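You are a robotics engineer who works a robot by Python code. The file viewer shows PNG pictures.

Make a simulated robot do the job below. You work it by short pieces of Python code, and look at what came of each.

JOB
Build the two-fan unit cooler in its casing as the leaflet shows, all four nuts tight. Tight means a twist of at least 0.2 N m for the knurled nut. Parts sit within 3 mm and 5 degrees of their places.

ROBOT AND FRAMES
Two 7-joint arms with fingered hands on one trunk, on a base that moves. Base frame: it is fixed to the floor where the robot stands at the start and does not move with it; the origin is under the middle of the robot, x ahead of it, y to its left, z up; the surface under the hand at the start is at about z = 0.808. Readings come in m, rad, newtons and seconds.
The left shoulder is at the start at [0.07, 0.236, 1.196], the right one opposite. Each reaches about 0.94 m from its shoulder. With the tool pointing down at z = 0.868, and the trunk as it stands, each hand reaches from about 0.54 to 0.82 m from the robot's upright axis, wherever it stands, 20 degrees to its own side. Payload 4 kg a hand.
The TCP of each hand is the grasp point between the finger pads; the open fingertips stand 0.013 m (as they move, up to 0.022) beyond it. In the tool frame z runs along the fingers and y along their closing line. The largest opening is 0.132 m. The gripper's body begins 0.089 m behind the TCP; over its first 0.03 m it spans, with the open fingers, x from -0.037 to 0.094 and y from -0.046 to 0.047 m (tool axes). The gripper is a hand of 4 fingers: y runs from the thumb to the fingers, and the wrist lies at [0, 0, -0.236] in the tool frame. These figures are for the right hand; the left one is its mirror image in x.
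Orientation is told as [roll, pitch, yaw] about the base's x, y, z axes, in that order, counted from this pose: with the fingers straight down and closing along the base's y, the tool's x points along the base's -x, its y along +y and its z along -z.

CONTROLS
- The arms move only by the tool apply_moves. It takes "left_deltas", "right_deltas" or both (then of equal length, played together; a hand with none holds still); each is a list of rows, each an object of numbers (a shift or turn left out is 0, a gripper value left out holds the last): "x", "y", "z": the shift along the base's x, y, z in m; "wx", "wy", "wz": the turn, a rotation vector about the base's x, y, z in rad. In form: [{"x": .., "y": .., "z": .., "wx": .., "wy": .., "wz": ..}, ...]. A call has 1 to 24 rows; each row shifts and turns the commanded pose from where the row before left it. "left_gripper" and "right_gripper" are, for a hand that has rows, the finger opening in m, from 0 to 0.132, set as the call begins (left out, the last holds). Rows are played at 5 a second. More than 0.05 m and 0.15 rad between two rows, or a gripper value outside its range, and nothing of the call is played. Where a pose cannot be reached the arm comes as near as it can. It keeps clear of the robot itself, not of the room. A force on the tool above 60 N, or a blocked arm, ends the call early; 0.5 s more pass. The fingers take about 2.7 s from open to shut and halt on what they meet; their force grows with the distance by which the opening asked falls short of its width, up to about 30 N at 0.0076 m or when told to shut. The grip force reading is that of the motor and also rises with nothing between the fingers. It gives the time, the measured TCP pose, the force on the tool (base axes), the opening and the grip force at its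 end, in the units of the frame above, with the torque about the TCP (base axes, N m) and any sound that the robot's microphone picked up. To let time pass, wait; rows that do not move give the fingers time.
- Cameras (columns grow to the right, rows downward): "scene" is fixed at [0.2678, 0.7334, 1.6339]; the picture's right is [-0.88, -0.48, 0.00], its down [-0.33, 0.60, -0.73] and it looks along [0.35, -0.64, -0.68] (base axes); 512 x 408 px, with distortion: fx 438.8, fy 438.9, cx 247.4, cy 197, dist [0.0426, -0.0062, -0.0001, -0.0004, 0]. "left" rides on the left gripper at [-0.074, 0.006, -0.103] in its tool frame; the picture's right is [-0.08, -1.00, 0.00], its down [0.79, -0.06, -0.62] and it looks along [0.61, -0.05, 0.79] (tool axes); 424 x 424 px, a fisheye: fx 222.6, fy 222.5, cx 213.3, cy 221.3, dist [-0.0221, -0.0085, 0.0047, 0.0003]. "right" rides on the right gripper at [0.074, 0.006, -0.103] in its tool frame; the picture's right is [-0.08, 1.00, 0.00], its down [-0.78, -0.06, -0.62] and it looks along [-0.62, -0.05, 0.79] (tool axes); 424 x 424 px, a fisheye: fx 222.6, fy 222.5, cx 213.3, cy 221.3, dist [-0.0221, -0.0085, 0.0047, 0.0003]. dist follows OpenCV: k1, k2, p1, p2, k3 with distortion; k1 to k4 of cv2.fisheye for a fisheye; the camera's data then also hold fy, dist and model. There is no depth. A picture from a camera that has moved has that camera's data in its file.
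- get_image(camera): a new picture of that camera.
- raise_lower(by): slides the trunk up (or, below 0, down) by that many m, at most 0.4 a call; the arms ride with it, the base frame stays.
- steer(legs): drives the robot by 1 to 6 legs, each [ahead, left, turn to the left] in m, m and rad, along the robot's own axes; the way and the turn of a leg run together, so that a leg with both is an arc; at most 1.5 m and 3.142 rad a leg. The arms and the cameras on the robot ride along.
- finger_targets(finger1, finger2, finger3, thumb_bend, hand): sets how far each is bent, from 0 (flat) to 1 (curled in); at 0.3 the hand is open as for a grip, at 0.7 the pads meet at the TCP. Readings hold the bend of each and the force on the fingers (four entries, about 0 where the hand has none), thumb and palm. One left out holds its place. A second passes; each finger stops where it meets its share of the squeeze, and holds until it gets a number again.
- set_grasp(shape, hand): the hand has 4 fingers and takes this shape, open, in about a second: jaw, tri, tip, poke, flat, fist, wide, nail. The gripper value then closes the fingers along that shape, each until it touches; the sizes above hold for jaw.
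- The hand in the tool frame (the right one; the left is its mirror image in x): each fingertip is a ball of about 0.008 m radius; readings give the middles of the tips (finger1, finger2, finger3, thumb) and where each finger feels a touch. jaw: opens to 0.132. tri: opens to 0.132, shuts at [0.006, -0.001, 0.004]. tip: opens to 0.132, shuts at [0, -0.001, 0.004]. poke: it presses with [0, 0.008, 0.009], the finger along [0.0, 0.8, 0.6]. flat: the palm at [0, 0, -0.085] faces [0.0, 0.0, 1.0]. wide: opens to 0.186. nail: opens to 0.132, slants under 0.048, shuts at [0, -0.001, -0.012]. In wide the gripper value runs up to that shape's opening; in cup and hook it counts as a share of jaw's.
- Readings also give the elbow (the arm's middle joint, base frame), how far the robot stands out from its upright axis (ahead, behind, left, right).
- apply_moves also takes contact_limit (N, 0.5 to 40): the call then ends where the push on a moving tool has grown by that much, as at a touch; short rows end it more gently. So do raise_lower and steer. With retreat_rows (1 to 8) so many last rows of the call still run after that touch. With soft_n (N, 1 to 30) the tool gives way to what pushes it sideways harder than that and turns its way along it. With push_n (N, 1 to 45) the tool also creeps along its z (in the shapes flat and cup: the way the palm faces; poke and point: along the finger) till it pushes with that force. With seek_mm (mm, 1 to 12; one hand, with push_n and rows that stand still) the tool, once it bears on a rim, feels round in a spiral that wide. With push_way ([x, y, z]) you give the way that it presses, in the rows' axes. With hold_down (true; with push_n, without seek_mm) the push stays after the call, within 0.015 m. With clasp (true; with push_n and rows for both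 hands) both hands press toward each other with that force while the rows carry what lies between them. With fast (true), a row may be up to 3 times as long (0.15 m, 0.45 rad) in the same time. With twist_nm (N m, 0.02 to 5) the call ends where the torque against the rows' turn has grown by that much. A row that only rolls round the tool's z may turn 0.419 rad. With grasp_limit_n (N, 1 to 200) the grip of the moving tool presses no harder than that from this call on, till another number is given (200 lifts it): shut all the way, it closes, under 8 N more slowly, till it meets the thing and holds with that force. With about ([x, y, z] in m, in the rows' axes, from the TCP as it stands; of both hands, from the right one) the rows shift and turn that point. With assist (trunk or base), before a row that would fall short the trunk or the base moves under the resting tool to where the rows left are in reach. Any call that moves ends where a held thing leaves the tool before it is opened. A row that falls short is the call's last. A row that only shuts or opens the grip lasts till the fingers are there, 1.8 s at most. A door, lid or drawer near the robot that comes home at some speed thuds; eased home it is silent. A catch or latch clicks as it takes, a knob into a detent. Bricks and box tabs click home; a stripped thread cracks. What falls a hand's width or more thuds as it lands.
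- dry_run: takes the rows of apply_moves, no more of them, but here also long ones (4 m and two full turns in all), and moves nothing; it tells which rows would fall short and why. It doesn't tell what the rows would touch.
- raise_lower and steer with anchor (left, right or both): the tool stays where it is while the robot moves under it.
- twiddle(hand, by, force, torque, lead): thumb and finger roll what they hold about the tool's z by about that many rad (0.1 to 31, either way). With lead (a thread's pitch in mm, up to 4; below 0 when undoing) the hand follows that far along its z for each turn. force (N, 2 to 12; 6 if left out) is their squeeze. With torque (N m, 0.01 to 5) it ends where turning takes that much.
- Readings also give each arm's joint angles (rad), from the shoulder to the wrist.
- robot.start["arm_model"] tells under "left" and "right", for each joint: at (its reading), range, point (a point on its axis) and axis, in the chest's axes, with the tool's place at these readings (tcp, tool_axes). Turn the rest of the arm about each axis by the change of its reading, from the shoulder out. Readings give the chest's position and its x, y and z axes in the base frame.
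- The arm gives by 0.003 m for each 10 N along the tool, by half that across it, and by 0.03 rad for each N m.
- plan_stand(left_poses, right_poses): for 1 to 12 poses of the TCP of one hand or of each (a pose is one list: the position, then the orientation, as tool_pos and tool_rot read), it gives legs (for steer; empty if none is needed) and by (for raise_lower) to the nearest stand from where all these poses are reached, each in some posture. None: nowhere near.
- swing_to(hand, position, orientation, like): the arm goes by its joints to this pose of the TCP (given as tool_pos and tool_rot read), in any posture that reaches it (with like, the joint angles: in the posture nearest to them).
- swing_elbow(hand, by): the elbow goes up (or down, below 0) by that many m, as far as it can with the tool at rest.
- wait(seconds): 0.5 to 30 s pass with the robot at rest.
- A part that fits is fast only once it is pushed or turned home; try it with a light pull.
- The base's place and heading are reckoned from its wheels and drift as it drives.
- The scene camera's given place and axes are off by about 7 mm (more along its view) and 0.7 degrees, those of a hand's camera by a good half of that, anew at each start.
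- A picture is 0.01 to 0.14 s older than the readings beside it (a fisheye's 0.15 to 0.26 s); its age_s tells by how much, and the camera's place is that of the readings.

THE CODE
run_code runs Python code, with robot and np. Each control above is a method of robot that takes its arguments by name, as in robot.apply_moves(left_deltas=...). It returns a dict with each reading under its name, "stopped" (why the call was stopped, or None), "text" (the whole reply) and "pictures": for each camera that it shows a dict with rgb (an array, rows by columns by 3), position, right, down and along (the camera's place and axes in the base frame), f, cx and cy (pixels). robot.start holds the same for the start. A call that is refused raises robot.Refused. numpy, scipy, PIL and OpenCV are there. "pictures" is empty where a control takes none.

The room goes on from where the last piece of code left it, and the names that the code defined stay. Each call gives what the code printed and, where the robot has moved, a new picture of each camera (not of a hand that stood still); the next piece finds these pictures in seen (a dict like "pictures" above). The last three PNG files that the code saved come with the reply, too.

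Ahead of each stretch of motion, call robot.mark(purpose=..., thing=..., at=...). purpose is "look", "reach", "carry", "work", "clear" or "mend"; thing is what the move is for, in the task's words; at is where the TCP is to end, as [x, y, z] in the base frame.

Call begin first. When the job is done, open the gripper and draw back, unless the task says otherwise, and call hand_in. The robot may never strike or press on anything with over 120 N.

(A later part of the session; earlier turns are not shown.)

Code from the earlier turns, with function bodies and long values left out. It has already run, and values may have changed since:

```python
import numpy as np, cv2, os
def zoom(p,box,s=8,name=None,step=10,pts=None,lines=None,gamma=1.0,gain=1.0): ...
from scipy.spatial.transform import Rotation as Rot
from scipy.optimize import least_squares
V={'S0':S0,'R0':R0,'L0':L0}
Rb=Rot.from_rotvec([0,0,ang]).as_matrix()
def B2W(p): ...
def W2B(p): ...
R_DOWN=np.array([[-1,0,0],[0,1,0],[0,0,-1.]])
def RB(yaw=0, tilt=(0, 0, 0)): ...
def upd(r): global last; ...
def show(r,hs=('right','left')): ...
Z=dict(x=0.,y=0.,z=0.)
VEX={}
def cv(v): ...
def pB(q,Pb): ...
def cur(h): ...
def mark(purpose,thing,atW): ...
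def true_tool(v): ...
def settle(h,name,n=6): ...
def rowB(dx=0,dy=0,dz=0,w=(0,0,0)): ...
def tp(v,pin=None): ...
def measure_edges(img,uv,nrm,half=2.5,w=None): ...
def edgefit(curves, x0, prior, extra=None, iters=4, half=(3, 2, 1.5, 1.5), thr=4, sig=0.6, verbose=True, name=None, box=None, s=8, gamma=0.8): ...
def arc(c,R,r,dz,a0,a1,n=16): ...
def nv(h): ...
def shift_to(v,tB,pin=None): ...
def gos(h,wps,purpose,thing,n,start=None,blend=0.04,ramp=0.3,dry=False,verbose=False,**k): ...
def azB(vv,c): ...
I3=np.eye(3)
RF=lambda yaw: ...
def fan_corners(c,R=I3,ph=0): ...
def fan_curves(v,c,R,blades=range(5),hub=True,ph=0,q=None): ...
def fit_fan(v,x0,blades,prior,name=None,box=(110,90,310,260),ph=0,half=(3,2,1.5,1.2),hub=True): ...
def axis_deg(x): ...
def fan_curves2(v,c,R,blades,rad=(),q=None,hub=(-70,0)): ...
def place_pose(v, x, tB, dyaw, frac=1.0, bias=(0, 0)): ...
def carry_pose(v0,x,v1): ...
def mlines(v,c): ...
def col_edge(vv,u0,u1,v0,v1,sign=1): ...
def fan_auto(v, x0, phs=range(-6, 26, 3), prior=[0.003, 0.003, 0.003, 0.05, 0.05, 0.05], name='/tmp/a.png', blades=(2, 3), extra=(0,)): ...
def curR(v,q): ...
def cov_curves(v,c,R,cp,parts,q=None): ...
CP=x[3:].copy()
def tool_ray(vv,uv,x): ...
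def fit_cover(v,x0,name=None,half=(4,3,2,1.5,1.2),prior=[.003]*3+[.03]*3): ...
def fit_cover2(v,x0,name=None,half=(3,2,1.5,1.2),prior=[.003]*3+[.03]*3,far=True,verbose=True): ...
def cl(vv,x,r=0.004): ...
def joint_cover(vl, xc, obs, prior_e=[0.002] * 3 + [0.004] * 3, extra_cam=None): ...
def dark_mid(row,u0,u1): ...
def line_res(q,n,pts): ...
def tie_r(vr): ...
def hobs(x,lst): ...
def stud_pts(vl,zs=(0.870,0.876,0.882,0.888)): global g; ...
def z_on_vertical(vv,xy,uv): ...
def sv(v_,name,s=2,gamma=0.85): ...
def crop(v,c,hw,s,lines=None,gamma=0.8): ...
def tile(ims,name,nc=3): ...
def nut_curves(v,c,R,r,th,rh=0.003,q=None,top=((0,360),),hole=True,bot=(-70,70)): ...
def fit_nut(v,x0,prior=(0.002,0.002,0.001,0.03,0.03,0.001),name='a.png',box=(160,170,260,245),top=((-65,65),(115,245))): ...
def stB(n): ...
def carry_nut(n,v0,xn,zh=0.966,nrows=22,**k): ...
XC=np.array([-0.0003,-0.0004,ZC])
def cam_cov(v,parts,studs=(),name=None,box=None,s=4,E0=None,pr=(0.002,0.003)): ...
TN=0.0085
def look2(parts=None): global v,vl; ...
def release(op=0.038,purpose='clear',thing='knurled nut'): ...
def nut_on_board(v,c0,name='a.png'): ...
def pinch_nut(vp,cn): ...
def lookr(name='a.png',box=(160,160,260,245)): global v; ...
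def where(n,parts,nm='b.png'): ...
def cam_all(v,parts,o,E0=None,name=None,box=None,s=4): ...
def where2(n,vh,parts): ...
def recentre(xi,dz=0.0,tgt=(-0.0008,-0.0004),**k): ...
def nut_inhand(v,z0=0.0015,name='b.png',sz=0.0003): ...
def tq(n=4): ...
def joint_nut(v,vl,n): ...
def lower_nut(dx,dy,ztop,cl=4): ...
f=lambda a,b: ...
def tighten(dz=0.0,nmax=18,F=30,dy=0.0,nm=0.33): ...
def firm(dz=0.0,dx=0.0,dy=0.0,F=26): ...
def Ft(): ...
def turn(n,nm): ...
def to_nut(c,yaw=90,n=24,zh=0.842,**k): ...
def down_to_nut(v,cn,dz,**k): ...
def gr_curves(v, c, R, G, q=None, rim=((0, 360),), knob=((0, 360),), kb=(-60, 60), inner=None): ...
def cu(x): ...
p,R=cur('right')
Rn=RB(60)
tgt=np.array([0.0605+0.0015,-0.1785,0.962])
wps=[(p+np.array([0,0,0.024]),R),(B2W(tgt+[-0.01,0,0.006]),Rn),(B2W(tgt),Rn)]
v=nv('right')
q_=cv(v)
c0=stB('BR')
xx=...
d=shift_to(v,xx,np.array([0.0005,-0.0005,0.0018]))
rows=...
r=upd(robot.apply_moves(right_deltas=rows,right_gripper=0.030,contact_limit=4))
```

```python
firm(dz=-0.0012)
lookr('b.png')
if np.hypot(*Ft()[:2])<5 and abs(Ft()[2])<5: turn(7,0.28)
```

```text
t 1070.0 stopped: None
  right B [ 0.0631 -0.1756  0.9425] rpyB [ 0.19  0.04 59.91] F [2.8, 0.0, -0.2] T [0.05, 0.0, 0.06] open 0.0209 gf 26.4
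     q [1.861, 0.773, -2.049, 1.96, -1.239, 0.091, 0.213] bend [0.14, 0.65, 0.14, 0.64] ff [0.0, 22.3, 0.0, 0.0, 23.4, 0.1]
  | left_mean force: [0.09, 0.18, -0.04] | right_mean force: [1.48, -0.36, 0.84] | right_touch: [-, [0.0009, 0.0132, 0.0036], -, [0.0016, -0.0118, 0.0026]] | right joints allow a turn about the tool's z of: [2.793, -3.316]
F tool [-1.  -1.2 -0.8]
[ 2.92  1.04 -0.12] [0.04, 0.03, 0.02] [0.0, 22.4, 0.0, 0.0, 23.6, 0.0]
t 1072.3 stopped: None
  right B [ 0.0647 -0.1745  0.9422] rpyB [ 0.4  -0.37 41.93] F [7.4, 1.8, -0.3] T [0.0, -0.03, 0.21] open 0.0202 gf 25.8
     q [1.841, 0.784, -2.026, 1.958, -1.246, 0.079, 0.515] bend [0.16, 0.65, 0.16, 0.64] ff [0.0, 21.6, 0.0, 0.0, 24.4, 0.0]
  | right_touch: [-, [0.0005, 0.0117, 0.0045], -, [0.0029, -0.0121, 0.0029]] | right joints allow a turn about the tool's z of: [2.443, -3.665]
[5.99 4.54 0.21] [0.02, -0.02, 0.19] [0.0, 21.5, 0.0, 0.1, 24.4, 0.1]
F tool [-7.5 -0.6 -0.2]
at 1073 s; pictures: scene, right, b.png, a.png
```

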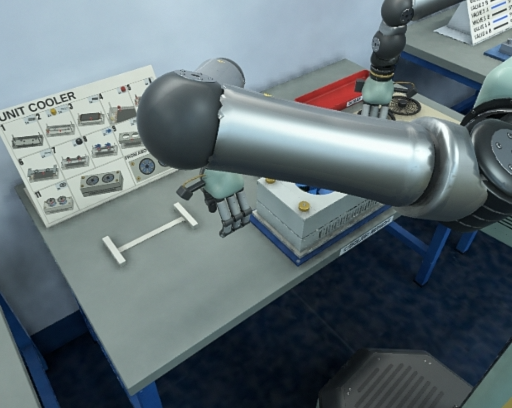

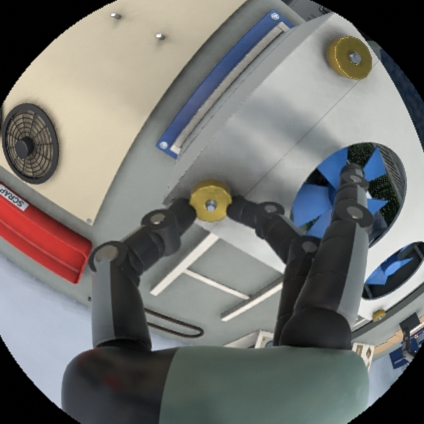

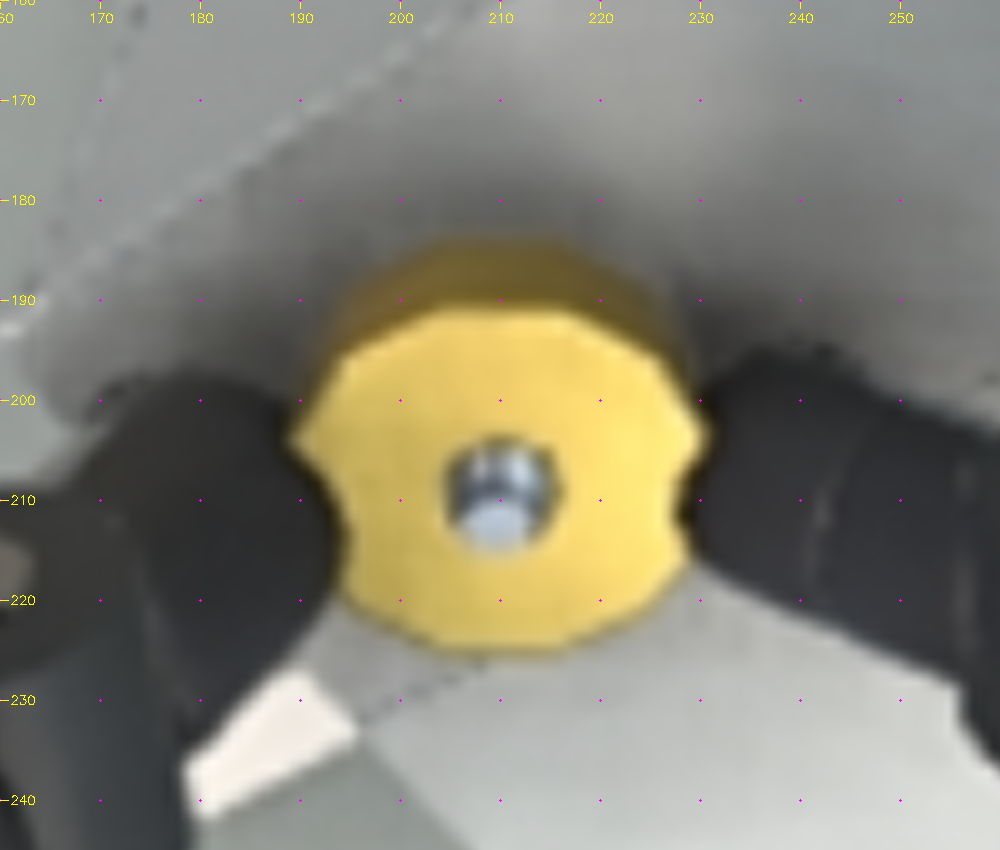

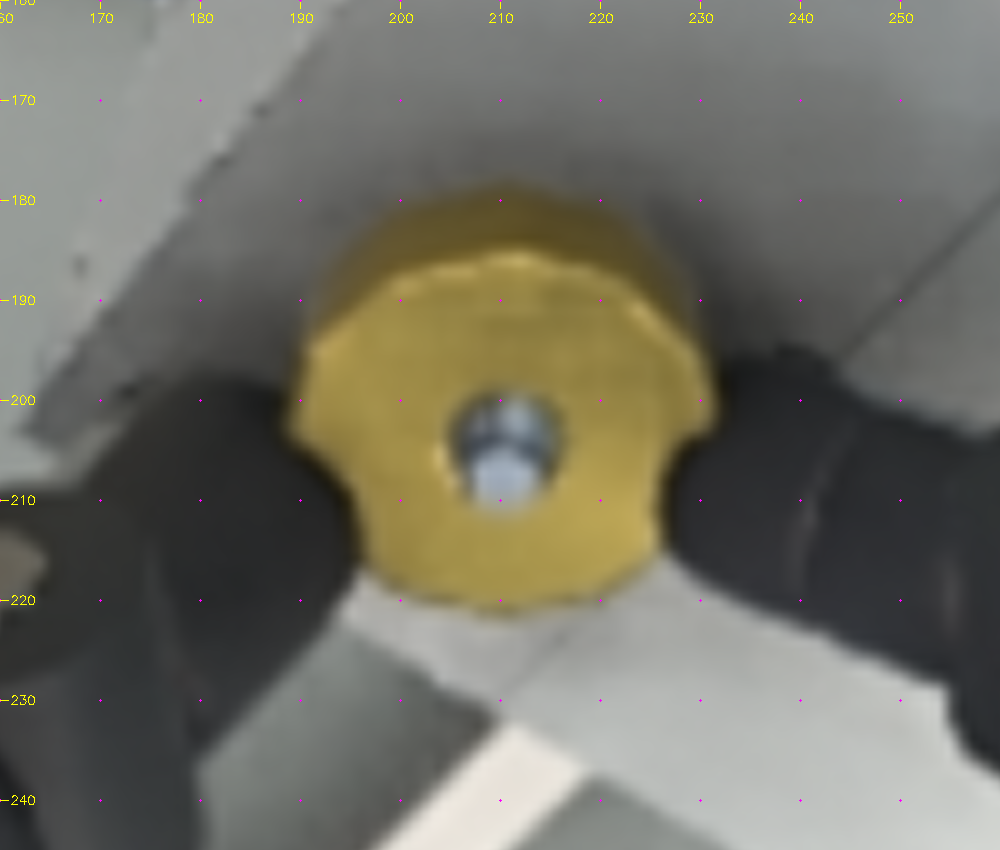

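```python
def poly_phase(v,z0=0.0018,top=((-62,62),(118,242))):
    q_=cv(v);p,R=true_tool(v);rgb=np.asarray(V[v]['rgb'],float)
    m=(rgb[...,0]-rgb[...,2]>0.28*rgb[...,0])&(rgb[...,0]>45);m[:165]=0;m[250:]=0;m[:,:170]=0;m[:,250:]=0
    yy,xx=np.nonzero(m);u0=np.array([(xx.min()+xx.max())/2,np.percentile(yy,99.7)-16.0])
    x0=least_squares(lambda x:pB(q_,W2B(p+R@np.array([x[0],x[1],z0]))[None])[0]-u0,[0,0],x_scale=0.001).x
    c0=W2B(p+R@np.r_[x0,z0])
    xc_=edgefit(lambda x:nut_curves(v,np.r_[x[:2],c0[2]],I3,x[2],TN,q=q_,top=top,hole=False,bot=None),[c0[0],c0[1],0.0125],[0.003,0.003,0.001],half=(2.5,1.5,1.2,1.2),verbose=False)
    c=np.r_[xc_[:2],c0[2]];a=azB(v,c);A=[];Rr=[]
    for a0,a1 in top:
        t=np.linspace(a+a0,a+a1,90);uv=pB(q_,arc(c,I3,xc_[2],0,t[0],t[-1],90));uv2=pB(q_,arc(c,I3,xc_[2]+0.0001,0,t[0],t[-1],90));dn=(uv2-uv)/0.0001;L=np.linalg.norm(dn,axis=1)
        o,g=measure_edges(rgb,uv,dn/L[:,None],1.5,None);k=g>3;A+=list(t[k]);Rr+=list((o/L)[k])
    A=np.radians(A);Rr=np.array(Rr);M=np.stack([np.cos(12*A),np.sin(12*A),np.ones_like(A),np.cos(A),np.sin(A),np.cos(2*A),np.sin(2*A)],1)
    co=np.linalg.lstsq(M,Rr,rcond=None)[0];res=Rr-M@co
    print(v,'vertex at',round(np.degrees(np.arctan2(co[1],co[0]))/12%30,1),'amp mm',round(np.hypot(co[0],co[1])*1000,2),'rms',round(res.std()*1000,2))
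print([k for k in V if k[0]=='R'][-6:])
for k in('R125','R126','R127','R128','R129','R130','R156','R157','R158','R159'):
    try: poly_phase(k,z0=0.0018 if k!='R156' else 0.0208)
    except Exception as e: print(k,e)
```

```text
['R154', 'R155', 'R156', 'R157', 'R158', 'R159']
R125 vertex at 22.7 amp mm 0.27 rms 0.35
R126 vertex at 11.9 amp mm 0.13 rms 0.2
R127 vertex at 8.3 amp mm 0.13 rms 0.13
R128 vertex at 9.3 amp mm 0.13 rms 0.13
R129 vertex at 8.6 amp mm 0.13 rms 0.1
R130 vertex at 11.2 amp mm 0.1 rms 0.14
R156 vertex at 9.9 amp mm 0.13 rms 0.12
R157 vertex at 10.1 amp mm 0.15 rms 0.1
R158 vertex at 10.1 amp mm 0.16 rms 0.12
R159 vertex at 5.5 amp mm 0.17 rms 0.19
at 1073 s; pictures: none, as the robot has not moved
```

```python
release(0.032)
lookr();xi=nut_inhand(v,0.0018)
poly_phase(v);poly_phase(v,top=((-85,85),(95,265)));poly_phase('R157',top=((-85,85),(95,265)));poly_phase('R129',top=((-85,85),(95,265)))
```

```text
t 1075.5 stopped: None
  right B [ 0.0637 -0.1742  0.9428] rpyB [ 0.34 -0.35 42.2 ] F [-1.3, -0.1, 1.5] T [-0.1, -0.01, -0.04] open 0.0324 gf 0.1
     q [1.841, 0.778, -2.025, 1.953, -1.248, 0.082, 0.511] bend [0.03, 0.6, 0.05, 0.6] ff [0.1, 0.0, 0.0, 0.0, 0.0, 0.2]
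  | left_mean force: [0.11, 0.01, -0.15] | right_mean force: [1.43, -0.04, 0.75] | right joints allow a turn about the tool's z of: [2.443, -3.665]
[-0.3  -0.09  1.41] [-0.03, 0.02, 0.02] [0.0, 0.0, 0.0, 0.0, 0.1, 0.1]
x [ 5.8 -0.2  1.5] sd [0.2 0.1 0.4]
 per curve (n,mean,rms) [(14, 0.19, 0.51), (14, 0.26, 0.53), (14, 0.0, 0.28)]
R160 vertex at 5.4 amp mm 0.17 rms 0.15
R160 vertex at 5.3 amp mm 0.19 rms 0.2
R157 vertex at 8.8 amp mm 0.14 rms 0.11
R129 vertex at 9.0 amp mm 0.12 rms 0.11
at 1076 s; pictures: scene, right, a.png, b.png
```

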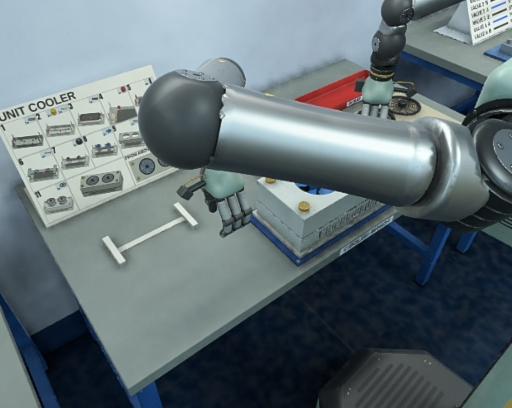

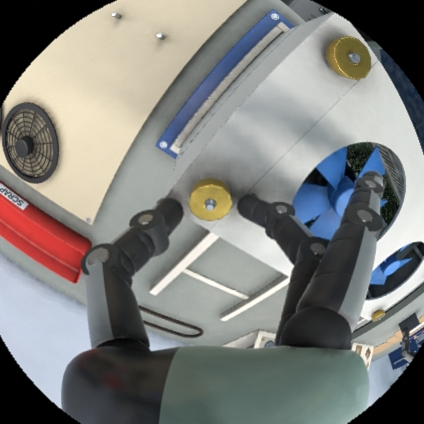

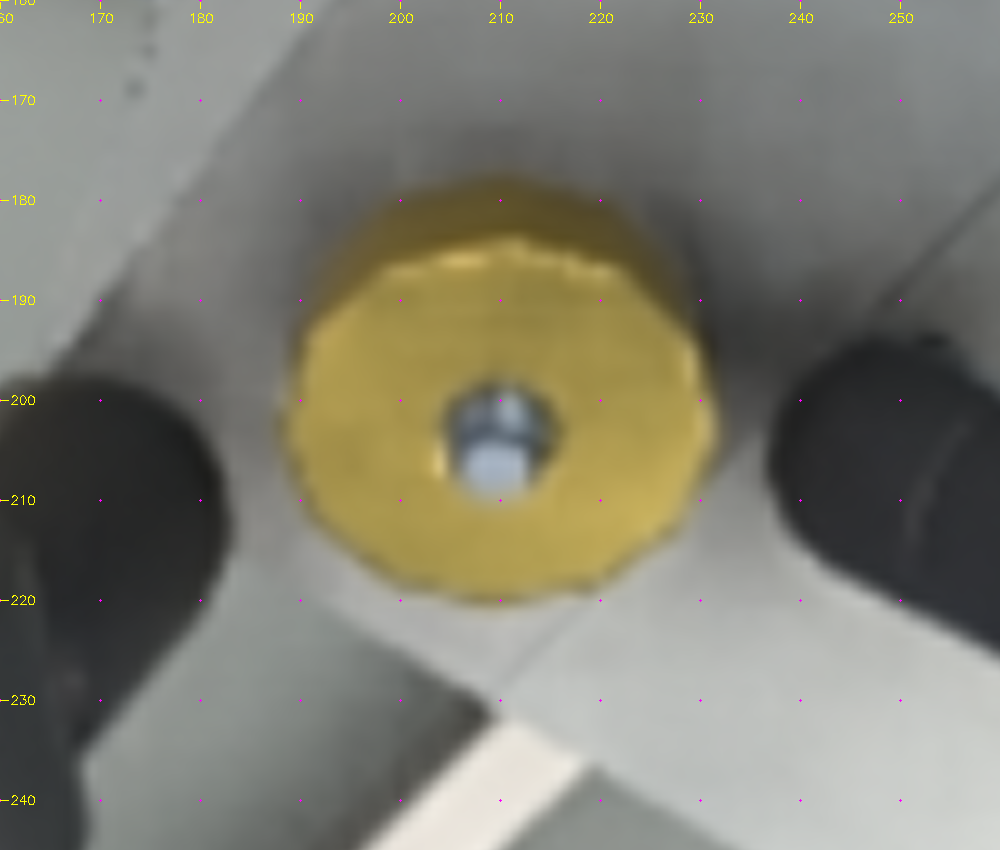

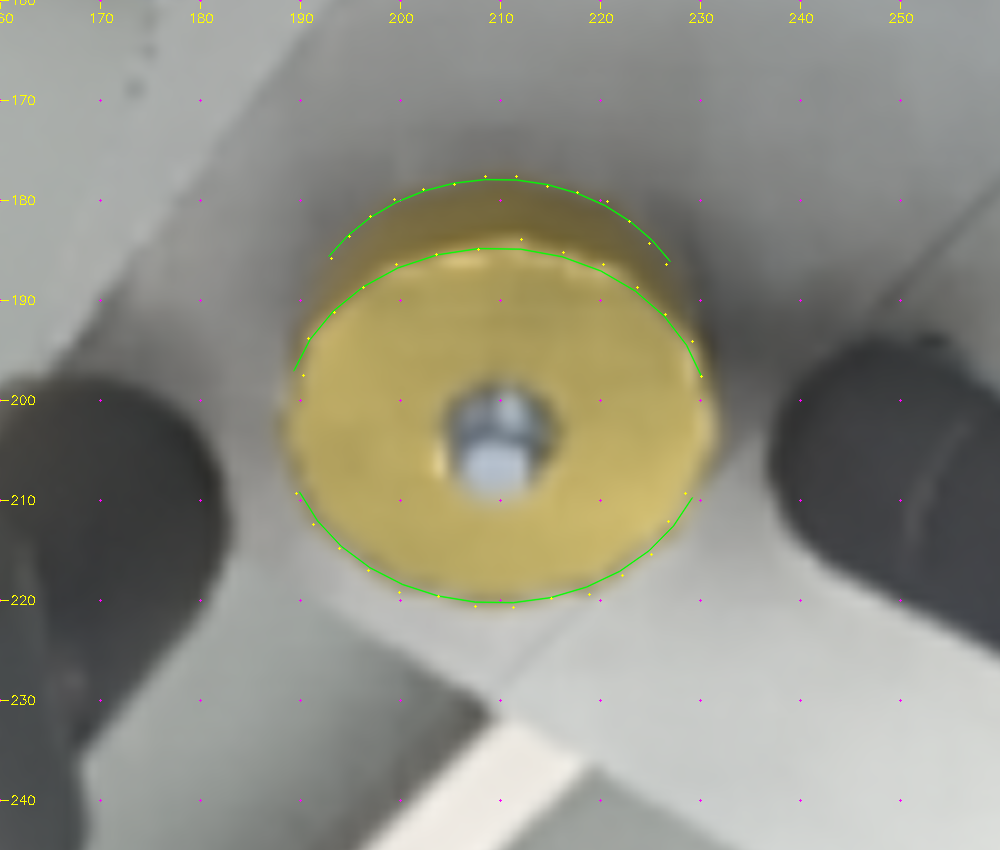

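```python
p,R=cur('right');mark('mend','knurled nut',p)
d=Rb.T@(R@np.array([(xi[0]+0.0005)*0.85,xi[1]+0.0004,0]));print(d)
r=upd(robot.apply_moves(right_deltas=[rowB(d[0]*0.5,d[1]*0.5,0.0006),rowB(d[0]*0.5,d[1]*0.5,-0.0003)],right_gripper=0.0288));show(r,('right',))
lookr();xi=nut_inhand(v,0.0018)
```

```text
[-0.0041 -0.0034 -0.    ]
t 1076.9 stopped: None
  right B [ 0.0582 -0.1795  0.9432] rpyB [ 0.33 -0.26 41.83] F [0.7, -1.2, 4.0] T [-0.1, -0.08, -0.01] open 0.0279 gf 0.0
     q [1.843, 0.799, -2.026, 1.976, -1.251, 0.072, 0.52] bend [0.01, 0.61, 0.06, 0.61] ff [0.0, 0.1, 0.1, 0.0, 0.0, 0.0]
  | right joints allow a turn about the tool's z of: [2.443, -3.665]
[ 0.46 -0.44  2.69] [-0.05, 0.0, -0.01] [0.0, 0.0, 0.1, 0.0, 0.3, 0.0]
x [-2.2  0.1  1.5] sd [0.3 0.1 0.4]
 per curve (n,mean,rms) [(14, 0.25, 0.43), (14, 0.31, 0.46), (14, -0.07, 0.33)]
at 1077 s; pictures: scene, right, a.png, b.png
```

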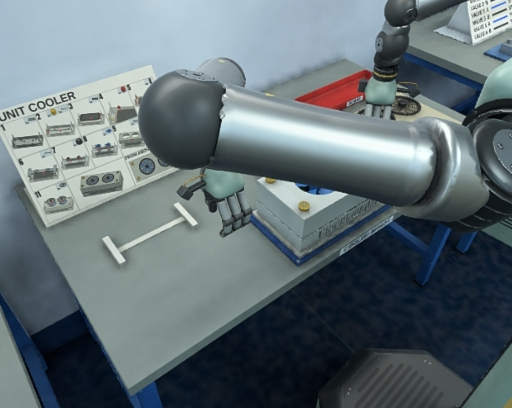

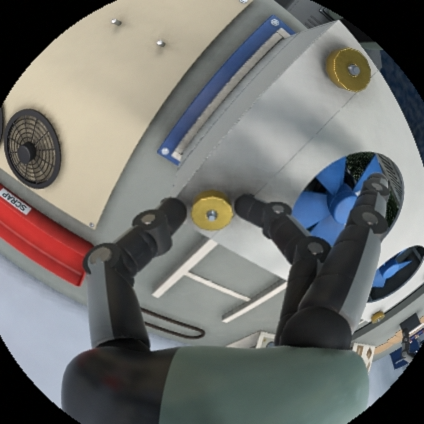

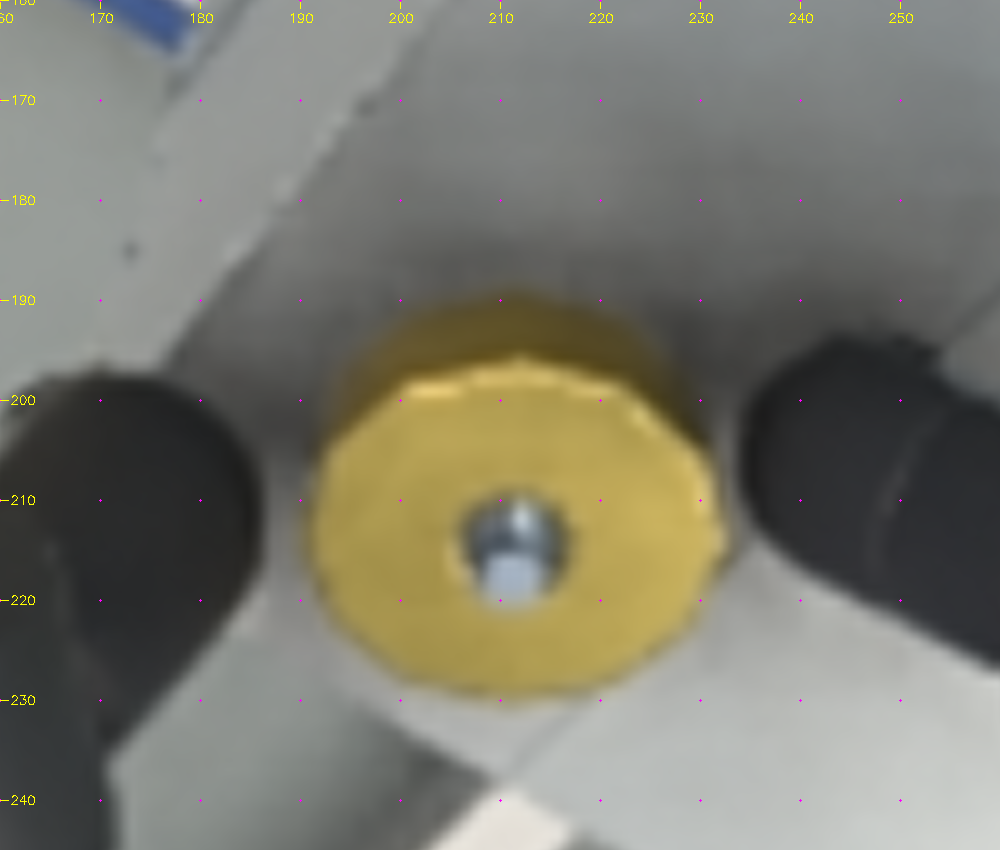

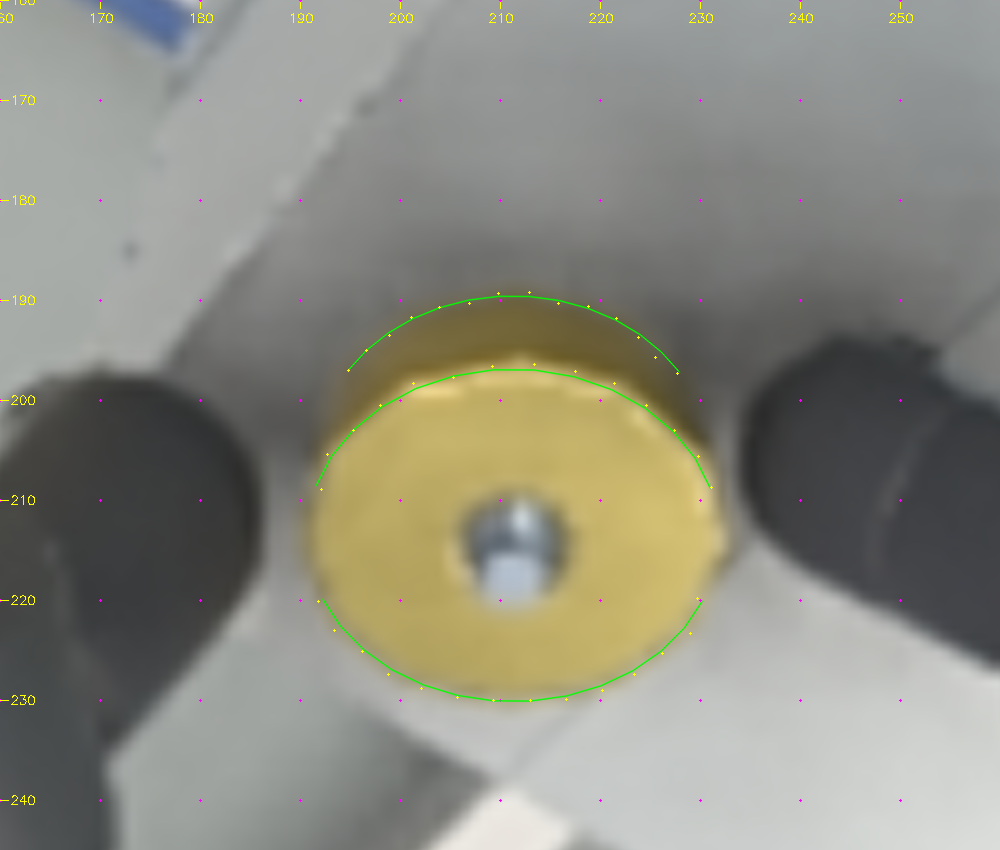

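```python
p,R=cur('right');d=Rb.T@(R@np.array([-0.0011,0.0004,0]))
r=upd(robot.apply_moves(right_deltas=[rowB(d[0]*0.5,d[1]*0.5,0.0005,w=(0,0,0.13)),rowB(d[0]*0.5,d[1]*0.5,0,w=(0,0,0.12))]));show(r,('right',))
lookr();xi=nut_inhand(v,0.0018);poly_phase(v,top=((-85,85),(95,265)))
```

```text
t 1078.3 stopped: None
  right B [ 0.059  -0.1792  0.9425] rpyB [ 0.1   0.02 56.16] F [1.1, 0.4, 0.6] T [-0.01, 0.02, -0.02] open 0.0282 gf 0.0
     q [1.85, 0.791, -2.037, 1.977, -1.248, 0.075, 0.278] bend [0.01, 0.61, 0.01, 0.61] ff [0.0, 0.1, 0.0, 0.0, 0.1, 0.0]
  | right joints allow a turn about the tool's z of: [2.793, -3.316]
[ 0.01 -0.28  2.24] [-0.06, -0.03, 0.03] [0.0, 0.1, 0.1, 0.0, 0.0, 0.0]
x [-2.1 -1.5  1.7] sd [0.2 0.1 0.3]
 per curve (n,mean,rms) [(14, 0.09, 0.33), (14, 0.09, 0.6), (14, 0.0, 0.29)]
R162 vertex at 5.5 amp mm 0.09 rms 0.27
at 1079 s; pictures: scene, right, a.png, b.png
```

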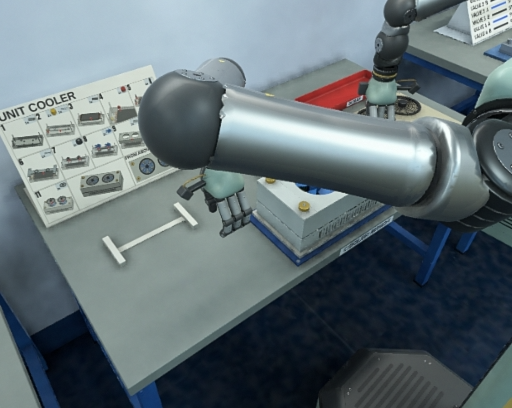

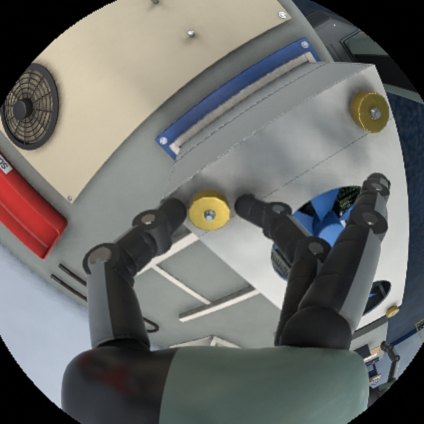

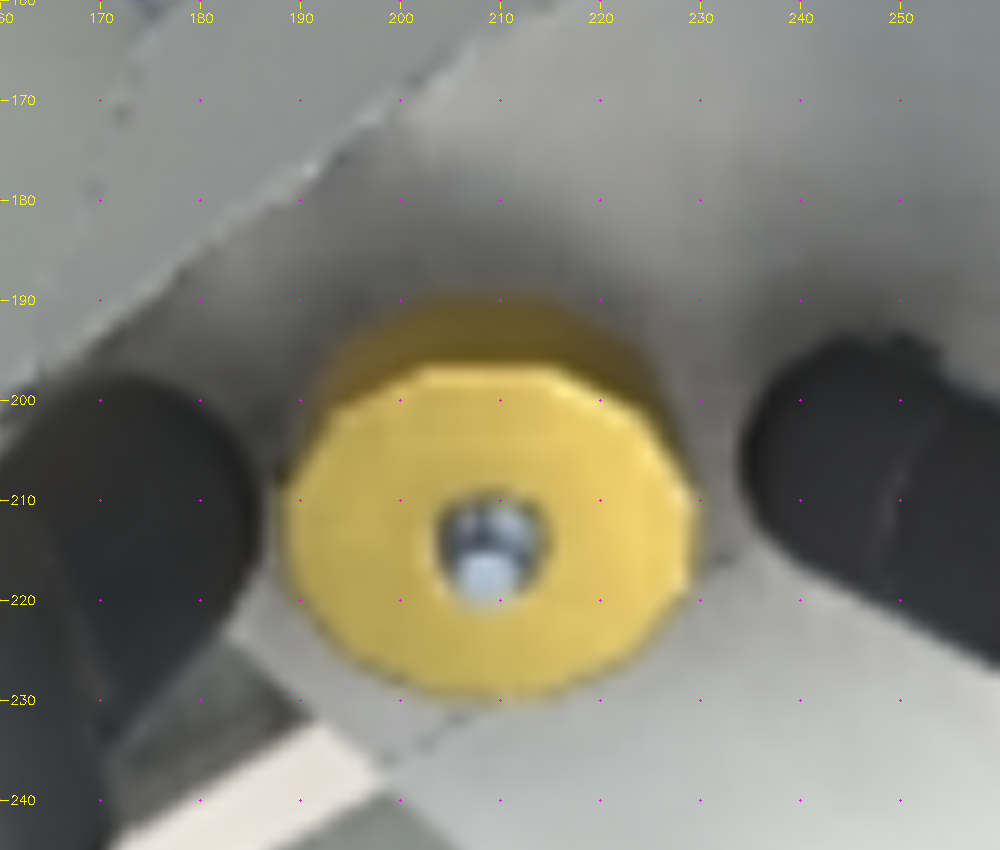

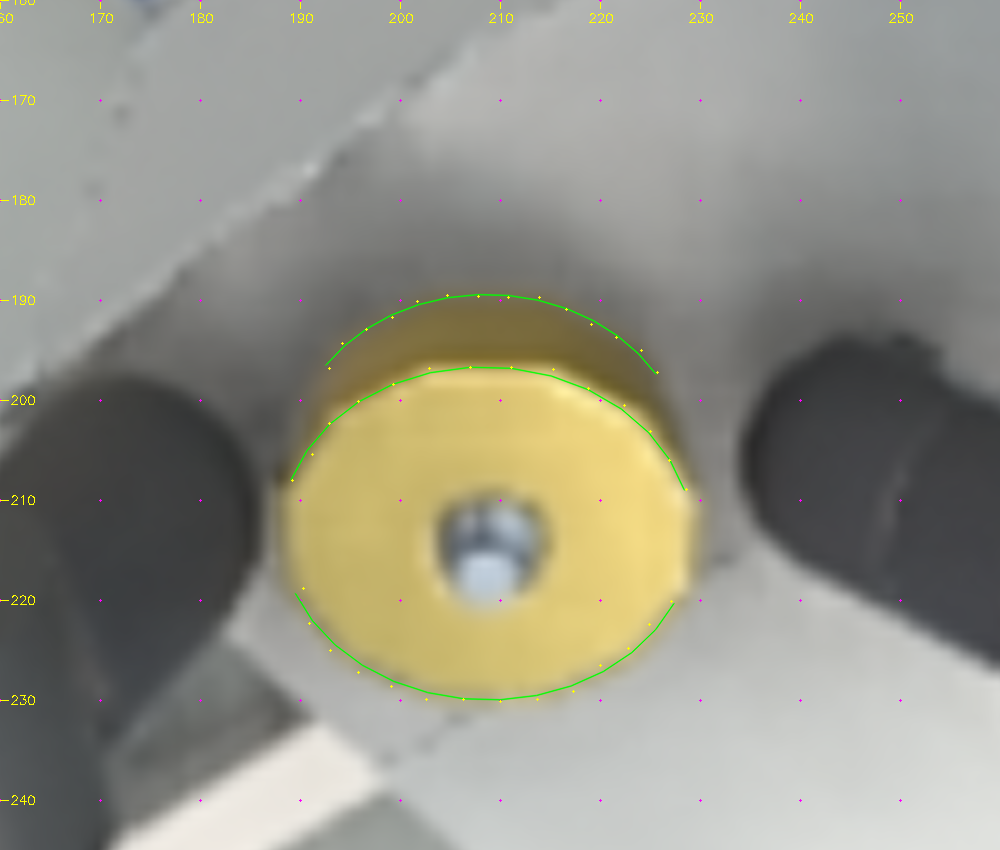

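```python
p,R=cur('right');d=Rb.T@(R@np.array([-0.0007,-0.0007,0]))
r=upd(robot.apply_moves(right_deltas=[rowB(d[0],d[1],0.0009)]));show(r,('right',))
lookr();xi=nut_inhand(v,0.0018)
```

```text
t 1079.1 stopped: None
  right B [ 0.0586 -0.1785  0.9427] rpyB [ 0.12  0.03 56.14] F [0.2, 0.5, 0.2] T [0.01, 0.02, 0.01] open 0.0284 gf 0.0
     q [1.85, 0.789, -2.037, 1.974, -1.25, 0.077, 0.278] bend [0.01, 0.61, 0.01, 0.61] ff [0.0, 0.0, 0.0, 0.0, 0.0, 0.0]
  | right joints allow a turn about the tool's z of: [2.793, -3.316]
[ 0.25 -0.14  0.26] [0.01, -0.01, 0.0] [0.0, 0.1, 0.1, 0.1, 0.1, 0.0]
x [-1.3 -0.8  1.8] sd [0.2 0.1 0.3]
 per curve (n,mean,rms) [(14, -0.01, 0.28), (14, 0.02, 0.67), (14, 0.01, 0.3)]
at 1080 s; pictures: scene, a.png, b.png
```

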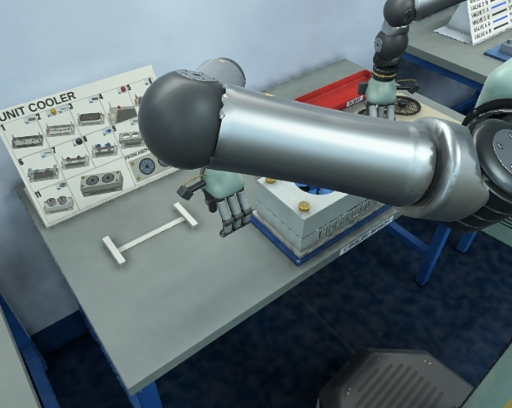

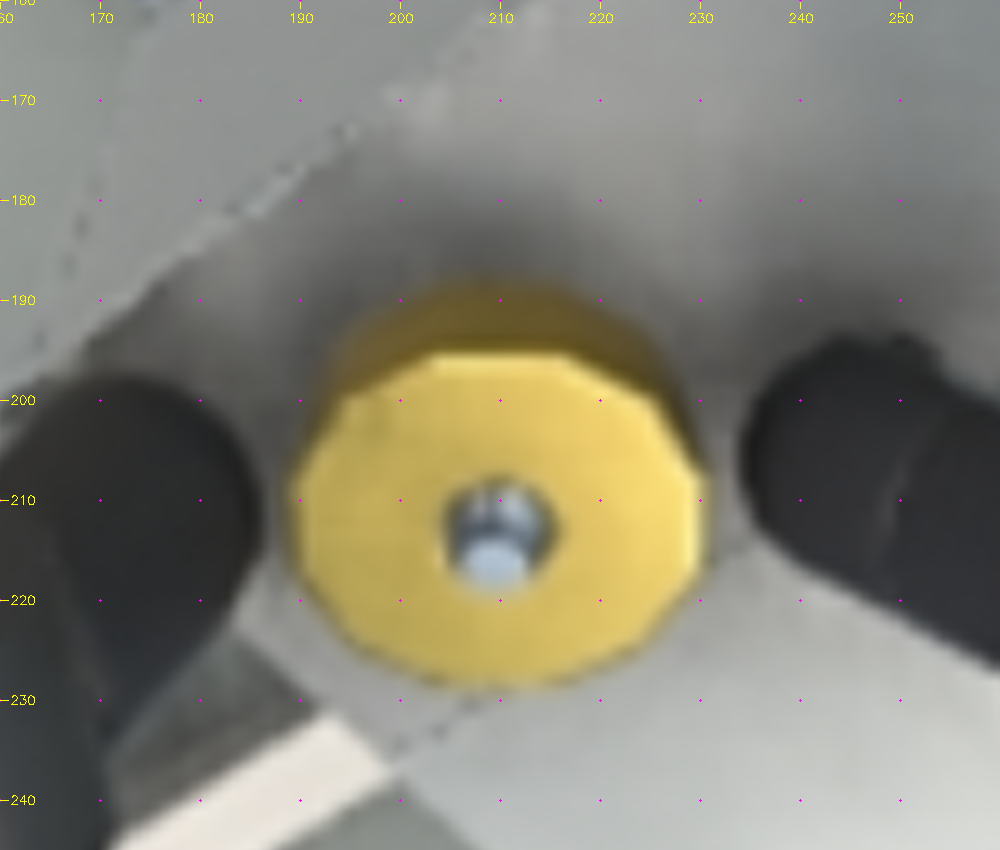

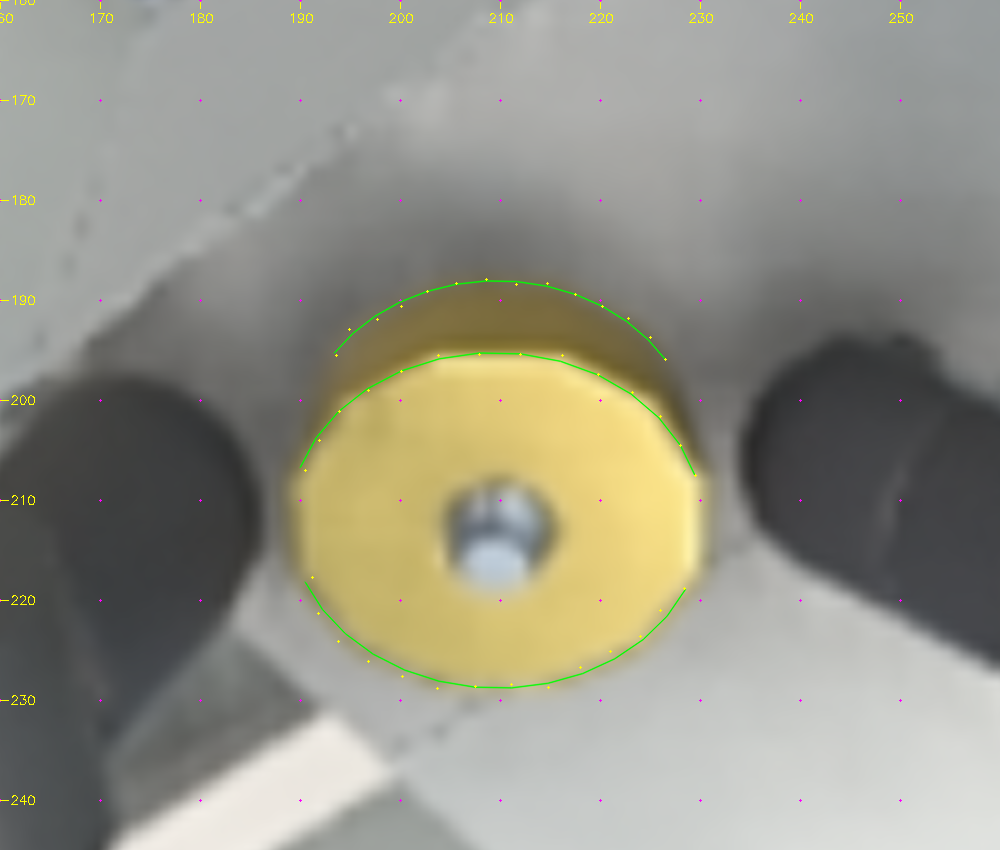

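```python
firm(dx=-0.0004)
if np.hypot(*Ft()[:2])<4 and abs(Ft()[2])<4: turn(5,0.28);poly_phase(v)
else: lookr()
```

```text
t 1081.7 stopped: None
  right B [ 0.0612 -0.1795  0.9437] rpyB [ 0.18 -0.1  56.11] F [-1.8, -2.4, -0.2] T [0.01, 0.03, 0.02] open 0.0202 gf 26.4
     q [1.85, 0.789, -2.037, 1.97, -1.25, 0.079, 0.274] bend [0.22, 0.65, 0.25, 0.64] ff [0.0, 23.2, 0.0, 0.0, 23.7, 0.1]
  | left_mean force: [0.21, -0.02, -0.03] | right_mean force: [-1.78, -1.7, -0.04] | right_touch: [-, [-0.0008, 0.0132, 0.0048], -, [-0.0015, -0.0131, 0.0028]] | right joints allow a turn about the tool's z of: [2.793, -3.316]
F tool [ 2.4 -0.5  0. ]
t 1083.0 stopped: None
  right B [ 0.0584 -0.1808  0.944 ] rpyB [ 0.46  0.04 43.61] F [-7.9, -3.3, 0.3] T [0.02, 0.04, 0.17] open 0.0198 gf 25.9
     q [1.829, 0.798, -2.011, 1.969, -1.267, 0.073, 0.485] bend [0.26, 0.65, 0.26, 0.64] ff [0.0, 23.9, 0.0, 0.0, 21.8, 0.0]
  | right_touch: [-, [-0.0018, 0.0116, 0.0046], -, [-0.002, -0.0119, 0.0027]] | right joints allow a turn about the tool's z of: [2.443, -3.491]
[-5.88 -5.19 -0.15] [0.04, 0.03, 0.14] [0.1, 23.8, 0.0, 0.0, 21.4, 0.0]
F tool [7.8 0.3 0.2]
R164 vertex at 5.3 amp mm 0.09 rms 0.2
at 1084 s; pictures: scene, right, a.png
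```

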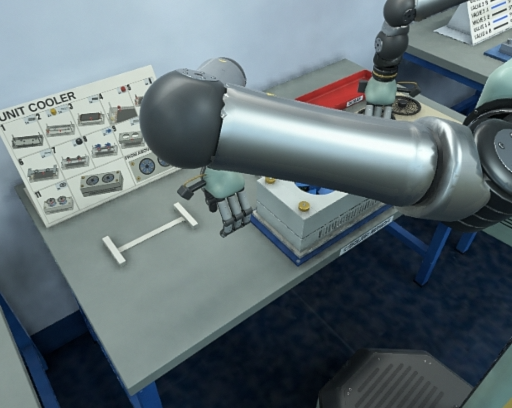

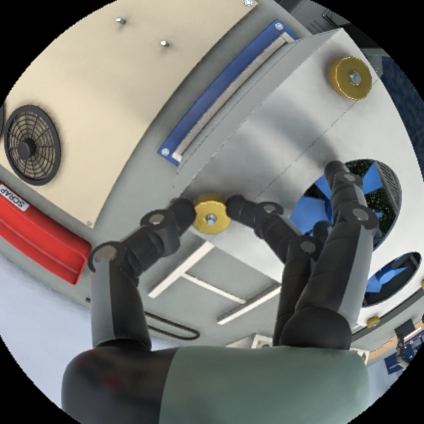

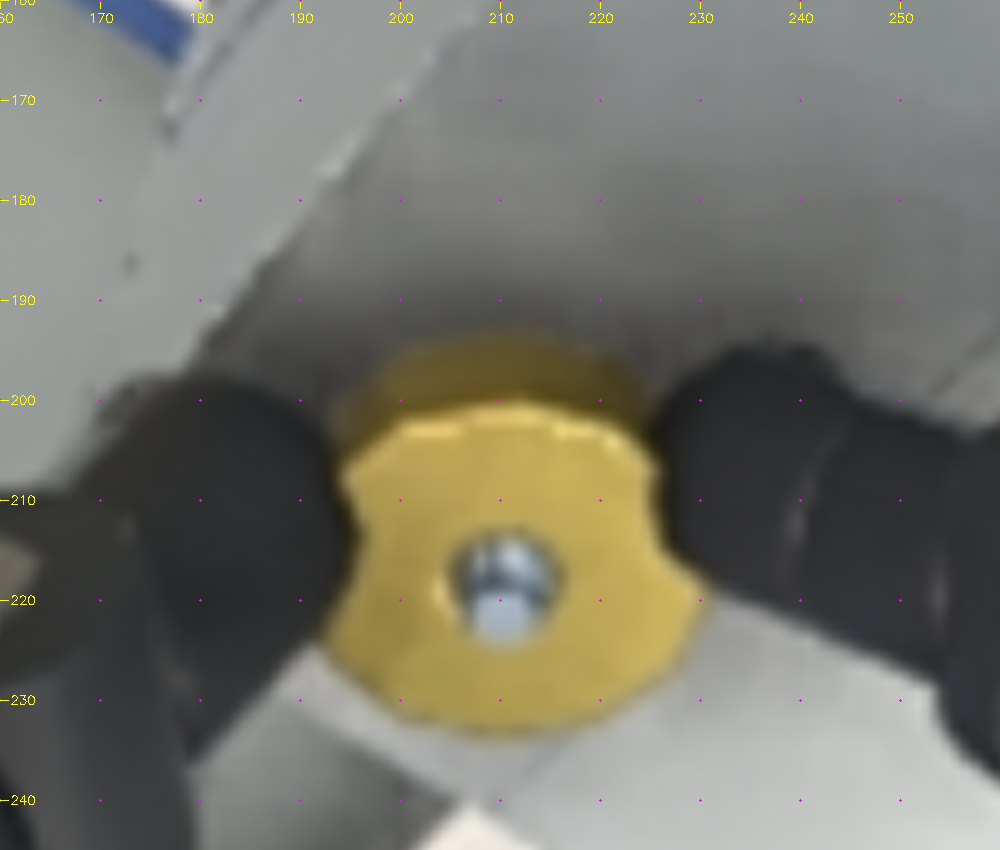

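```python
for nm_,ks in(('BL',('R110','R111','R112','R113','R114')),('BR',('R123','R124','R125','R127','R129','R130','R157','R160','R163','R164')),('FL',('R136','R138','R140','R141','R142','R143')),('FR',('R150','R151','R152','R153','R154','R155'))):
    print(nm_)
    for k in ks:
        p_,R_=true_tool(k);print('   yaw',round(np.degrees(Rot.from_matrix(Rb.T@R_@R_DOWN.T).as_euler('xyz'))[2],1),end=' ')
        poly_phase(k,top=((-52,52),(128,232)))
```

```text
BL
   yaw 89.8 R110 vertex at 13.5 amp mm 0.18 rms 0.09
   yaw 93.2 R111 vertex at 17.1 amp mm 0.16 rms 0.1
   yaw 44.3 R112 vertex at 26.0 amp mm 0.16 rms 0.19
   yaw 44.5 R113 vertex at 26.2 amp mm 0.19 rms 0.2
   yaw 7.1 R114 vertex at 28.1 amp mm 0.12 rms 0.1
BR
   yaw 90.1 R123 vertex at 22.4 amp mm 0.11 rms 0.14
   yaw -80.7 R124 vertex at 8.0 amp mm 0.16 rms 0.13
   yaw 67.4 R125 vertex at 23.4 amp mm 0.29 rms 0.32
   yaw 5.9 R127 vertex at 8.0 amp mm 0.13 rms 0.13
   yaw 5.9 R129 vertex at 7.7 amp mm 0.13 rms 0.1
   yaw -19.8 R130 vertex at 9.7 amp mm 0.1 rms 0.11
   yaw 59.8 R157 vertex at 9.8 amp mm 0.13 rms 0.14
   yaw 42.1 R160 vertex at 5.9 amp mm 0.21 rms 0.11
   yaw 56.0 R163 vertex at 6.5 amp mm 0.2 rms 0.19
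   yaw 43.2 R164 vertex at 5.5 amp mm 0.11 rms 0.16
FL
   yaw -40.5 R136 vertex at 3.8 amp mm 0.19 rms 0.26
   yaw 62.6 R138 vertex at 29.7 amp mm 0.09 rms 0.28
   yaw 16.0 R140 vertex at 29.5 amp mm 0.14 rms 0.08
   yaw 16.1 R141 vertex at 28.3 amp mm 0.16 rms 0.13
   yaw 0.9 R142 vertex at 27.4 amp mm 0.12 rms 0.11
   yaw -6.6 R143 vertex at 26.9 amp mm 0.15 rms 0.1
FR
   yaw 89.9 R150 vertex at 24.6 amp mm 0.08 rms 0.11
   yaw -60.9 R151 vertex at 29.3 amp mm 0.08 rms 0.12
   yaw 86.0 R152 vertex at 23.1 amp mm 0.19 rms 0.12
   yaw 68.0 R153 vertex at 21.2 amp mm 0.12 rms 0.13
   yaw 55.0 R154 vertex at 12.1 amp mm 0.16 rms 0.18
   yaw 34.9 R155 vertex at 25.8 amp mm 0.16 rms 0.14
at 1084 s; pictures: none, as the robot has not moved
```

```python
p,R=cur('right');mark('mend','knurled nut',p)
r=upd(robot.apply_moves(right_deltas=[rowB(dz=0.0008),Z],right_gripper=0.0288));show(r,('right',))
r=upd(robot.apply_moves(right_deltas=[rowB(w=(0,0,0.11)),rowB(w=(0,0,0.11))]));show(r,('right',))
lookr();xi=nut_inhand(v,0.0023);poly_phase(v,top=((-85,85),(95,265)))
```

```text
t 1085.9 stopped: None
  right B [ 0.0593 -0.1782  0.9445] rpyB [-0.02 -0.   43.24] F [0.8, 0.3, 0.3] T [0.01, 0.0, 0.0] open 0.0287 gf 0.1
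     q [1.833, 0.794, -2.005, 1.972, -1.272, 0.07, 0.497] bend [0.26, 0.63, 0.26, 0.61] ff [0.1, 0.6, 0.0, 0.0, 0.0, 0.0]
  | right_touch: [-, [-0.0005, 0.0118, 0.0042], -, -] | right joints allow a turn about the tool's z of: [2.443, -3.491]
t 1086.8 stopped: None
  right B [ 0.0599 -0.1789  0.9447] rpyB [ 0.05 -0.26 55.84] F [-0.2, 0.0, 0.2] T [0.01, 0.03, 0.01] open 0.0277 gf 0.1
     q [1.838, 0.796, -2.014, 1.974, -1.262, 0.072, 0.279] bend [0.26, 0.63, 0.26, 0.61] ff [0.0, 0.3, 0.1, 0.0, 0.8, 0.0]
  | right_touch: [-, [-0.0018, 0.0122, 0.0044], -, [-0.0009, -0.0135, 0.0041]] | right joints allow a turn about the tool's z of: [2.793, -3.316]
[ 0.65 -1.05  0.28] [0.03, 0.0, -0.03] [0.0, 0.3, 0.0, 0.1, 1.5, 0.0]
x [-1.3 -1.2  2.3] sd [0.2 0.1 0.3]
 per curve (n,mean,rms) [(14, 0.06, 0.31), (11, -0.01, 0.63), (13, -0.01, 0.33)]
R165 vertex at 5.6 amp mm 0.2 rms 0.32
at 1087 s; pictures: scene, right, a.png, b.png
```

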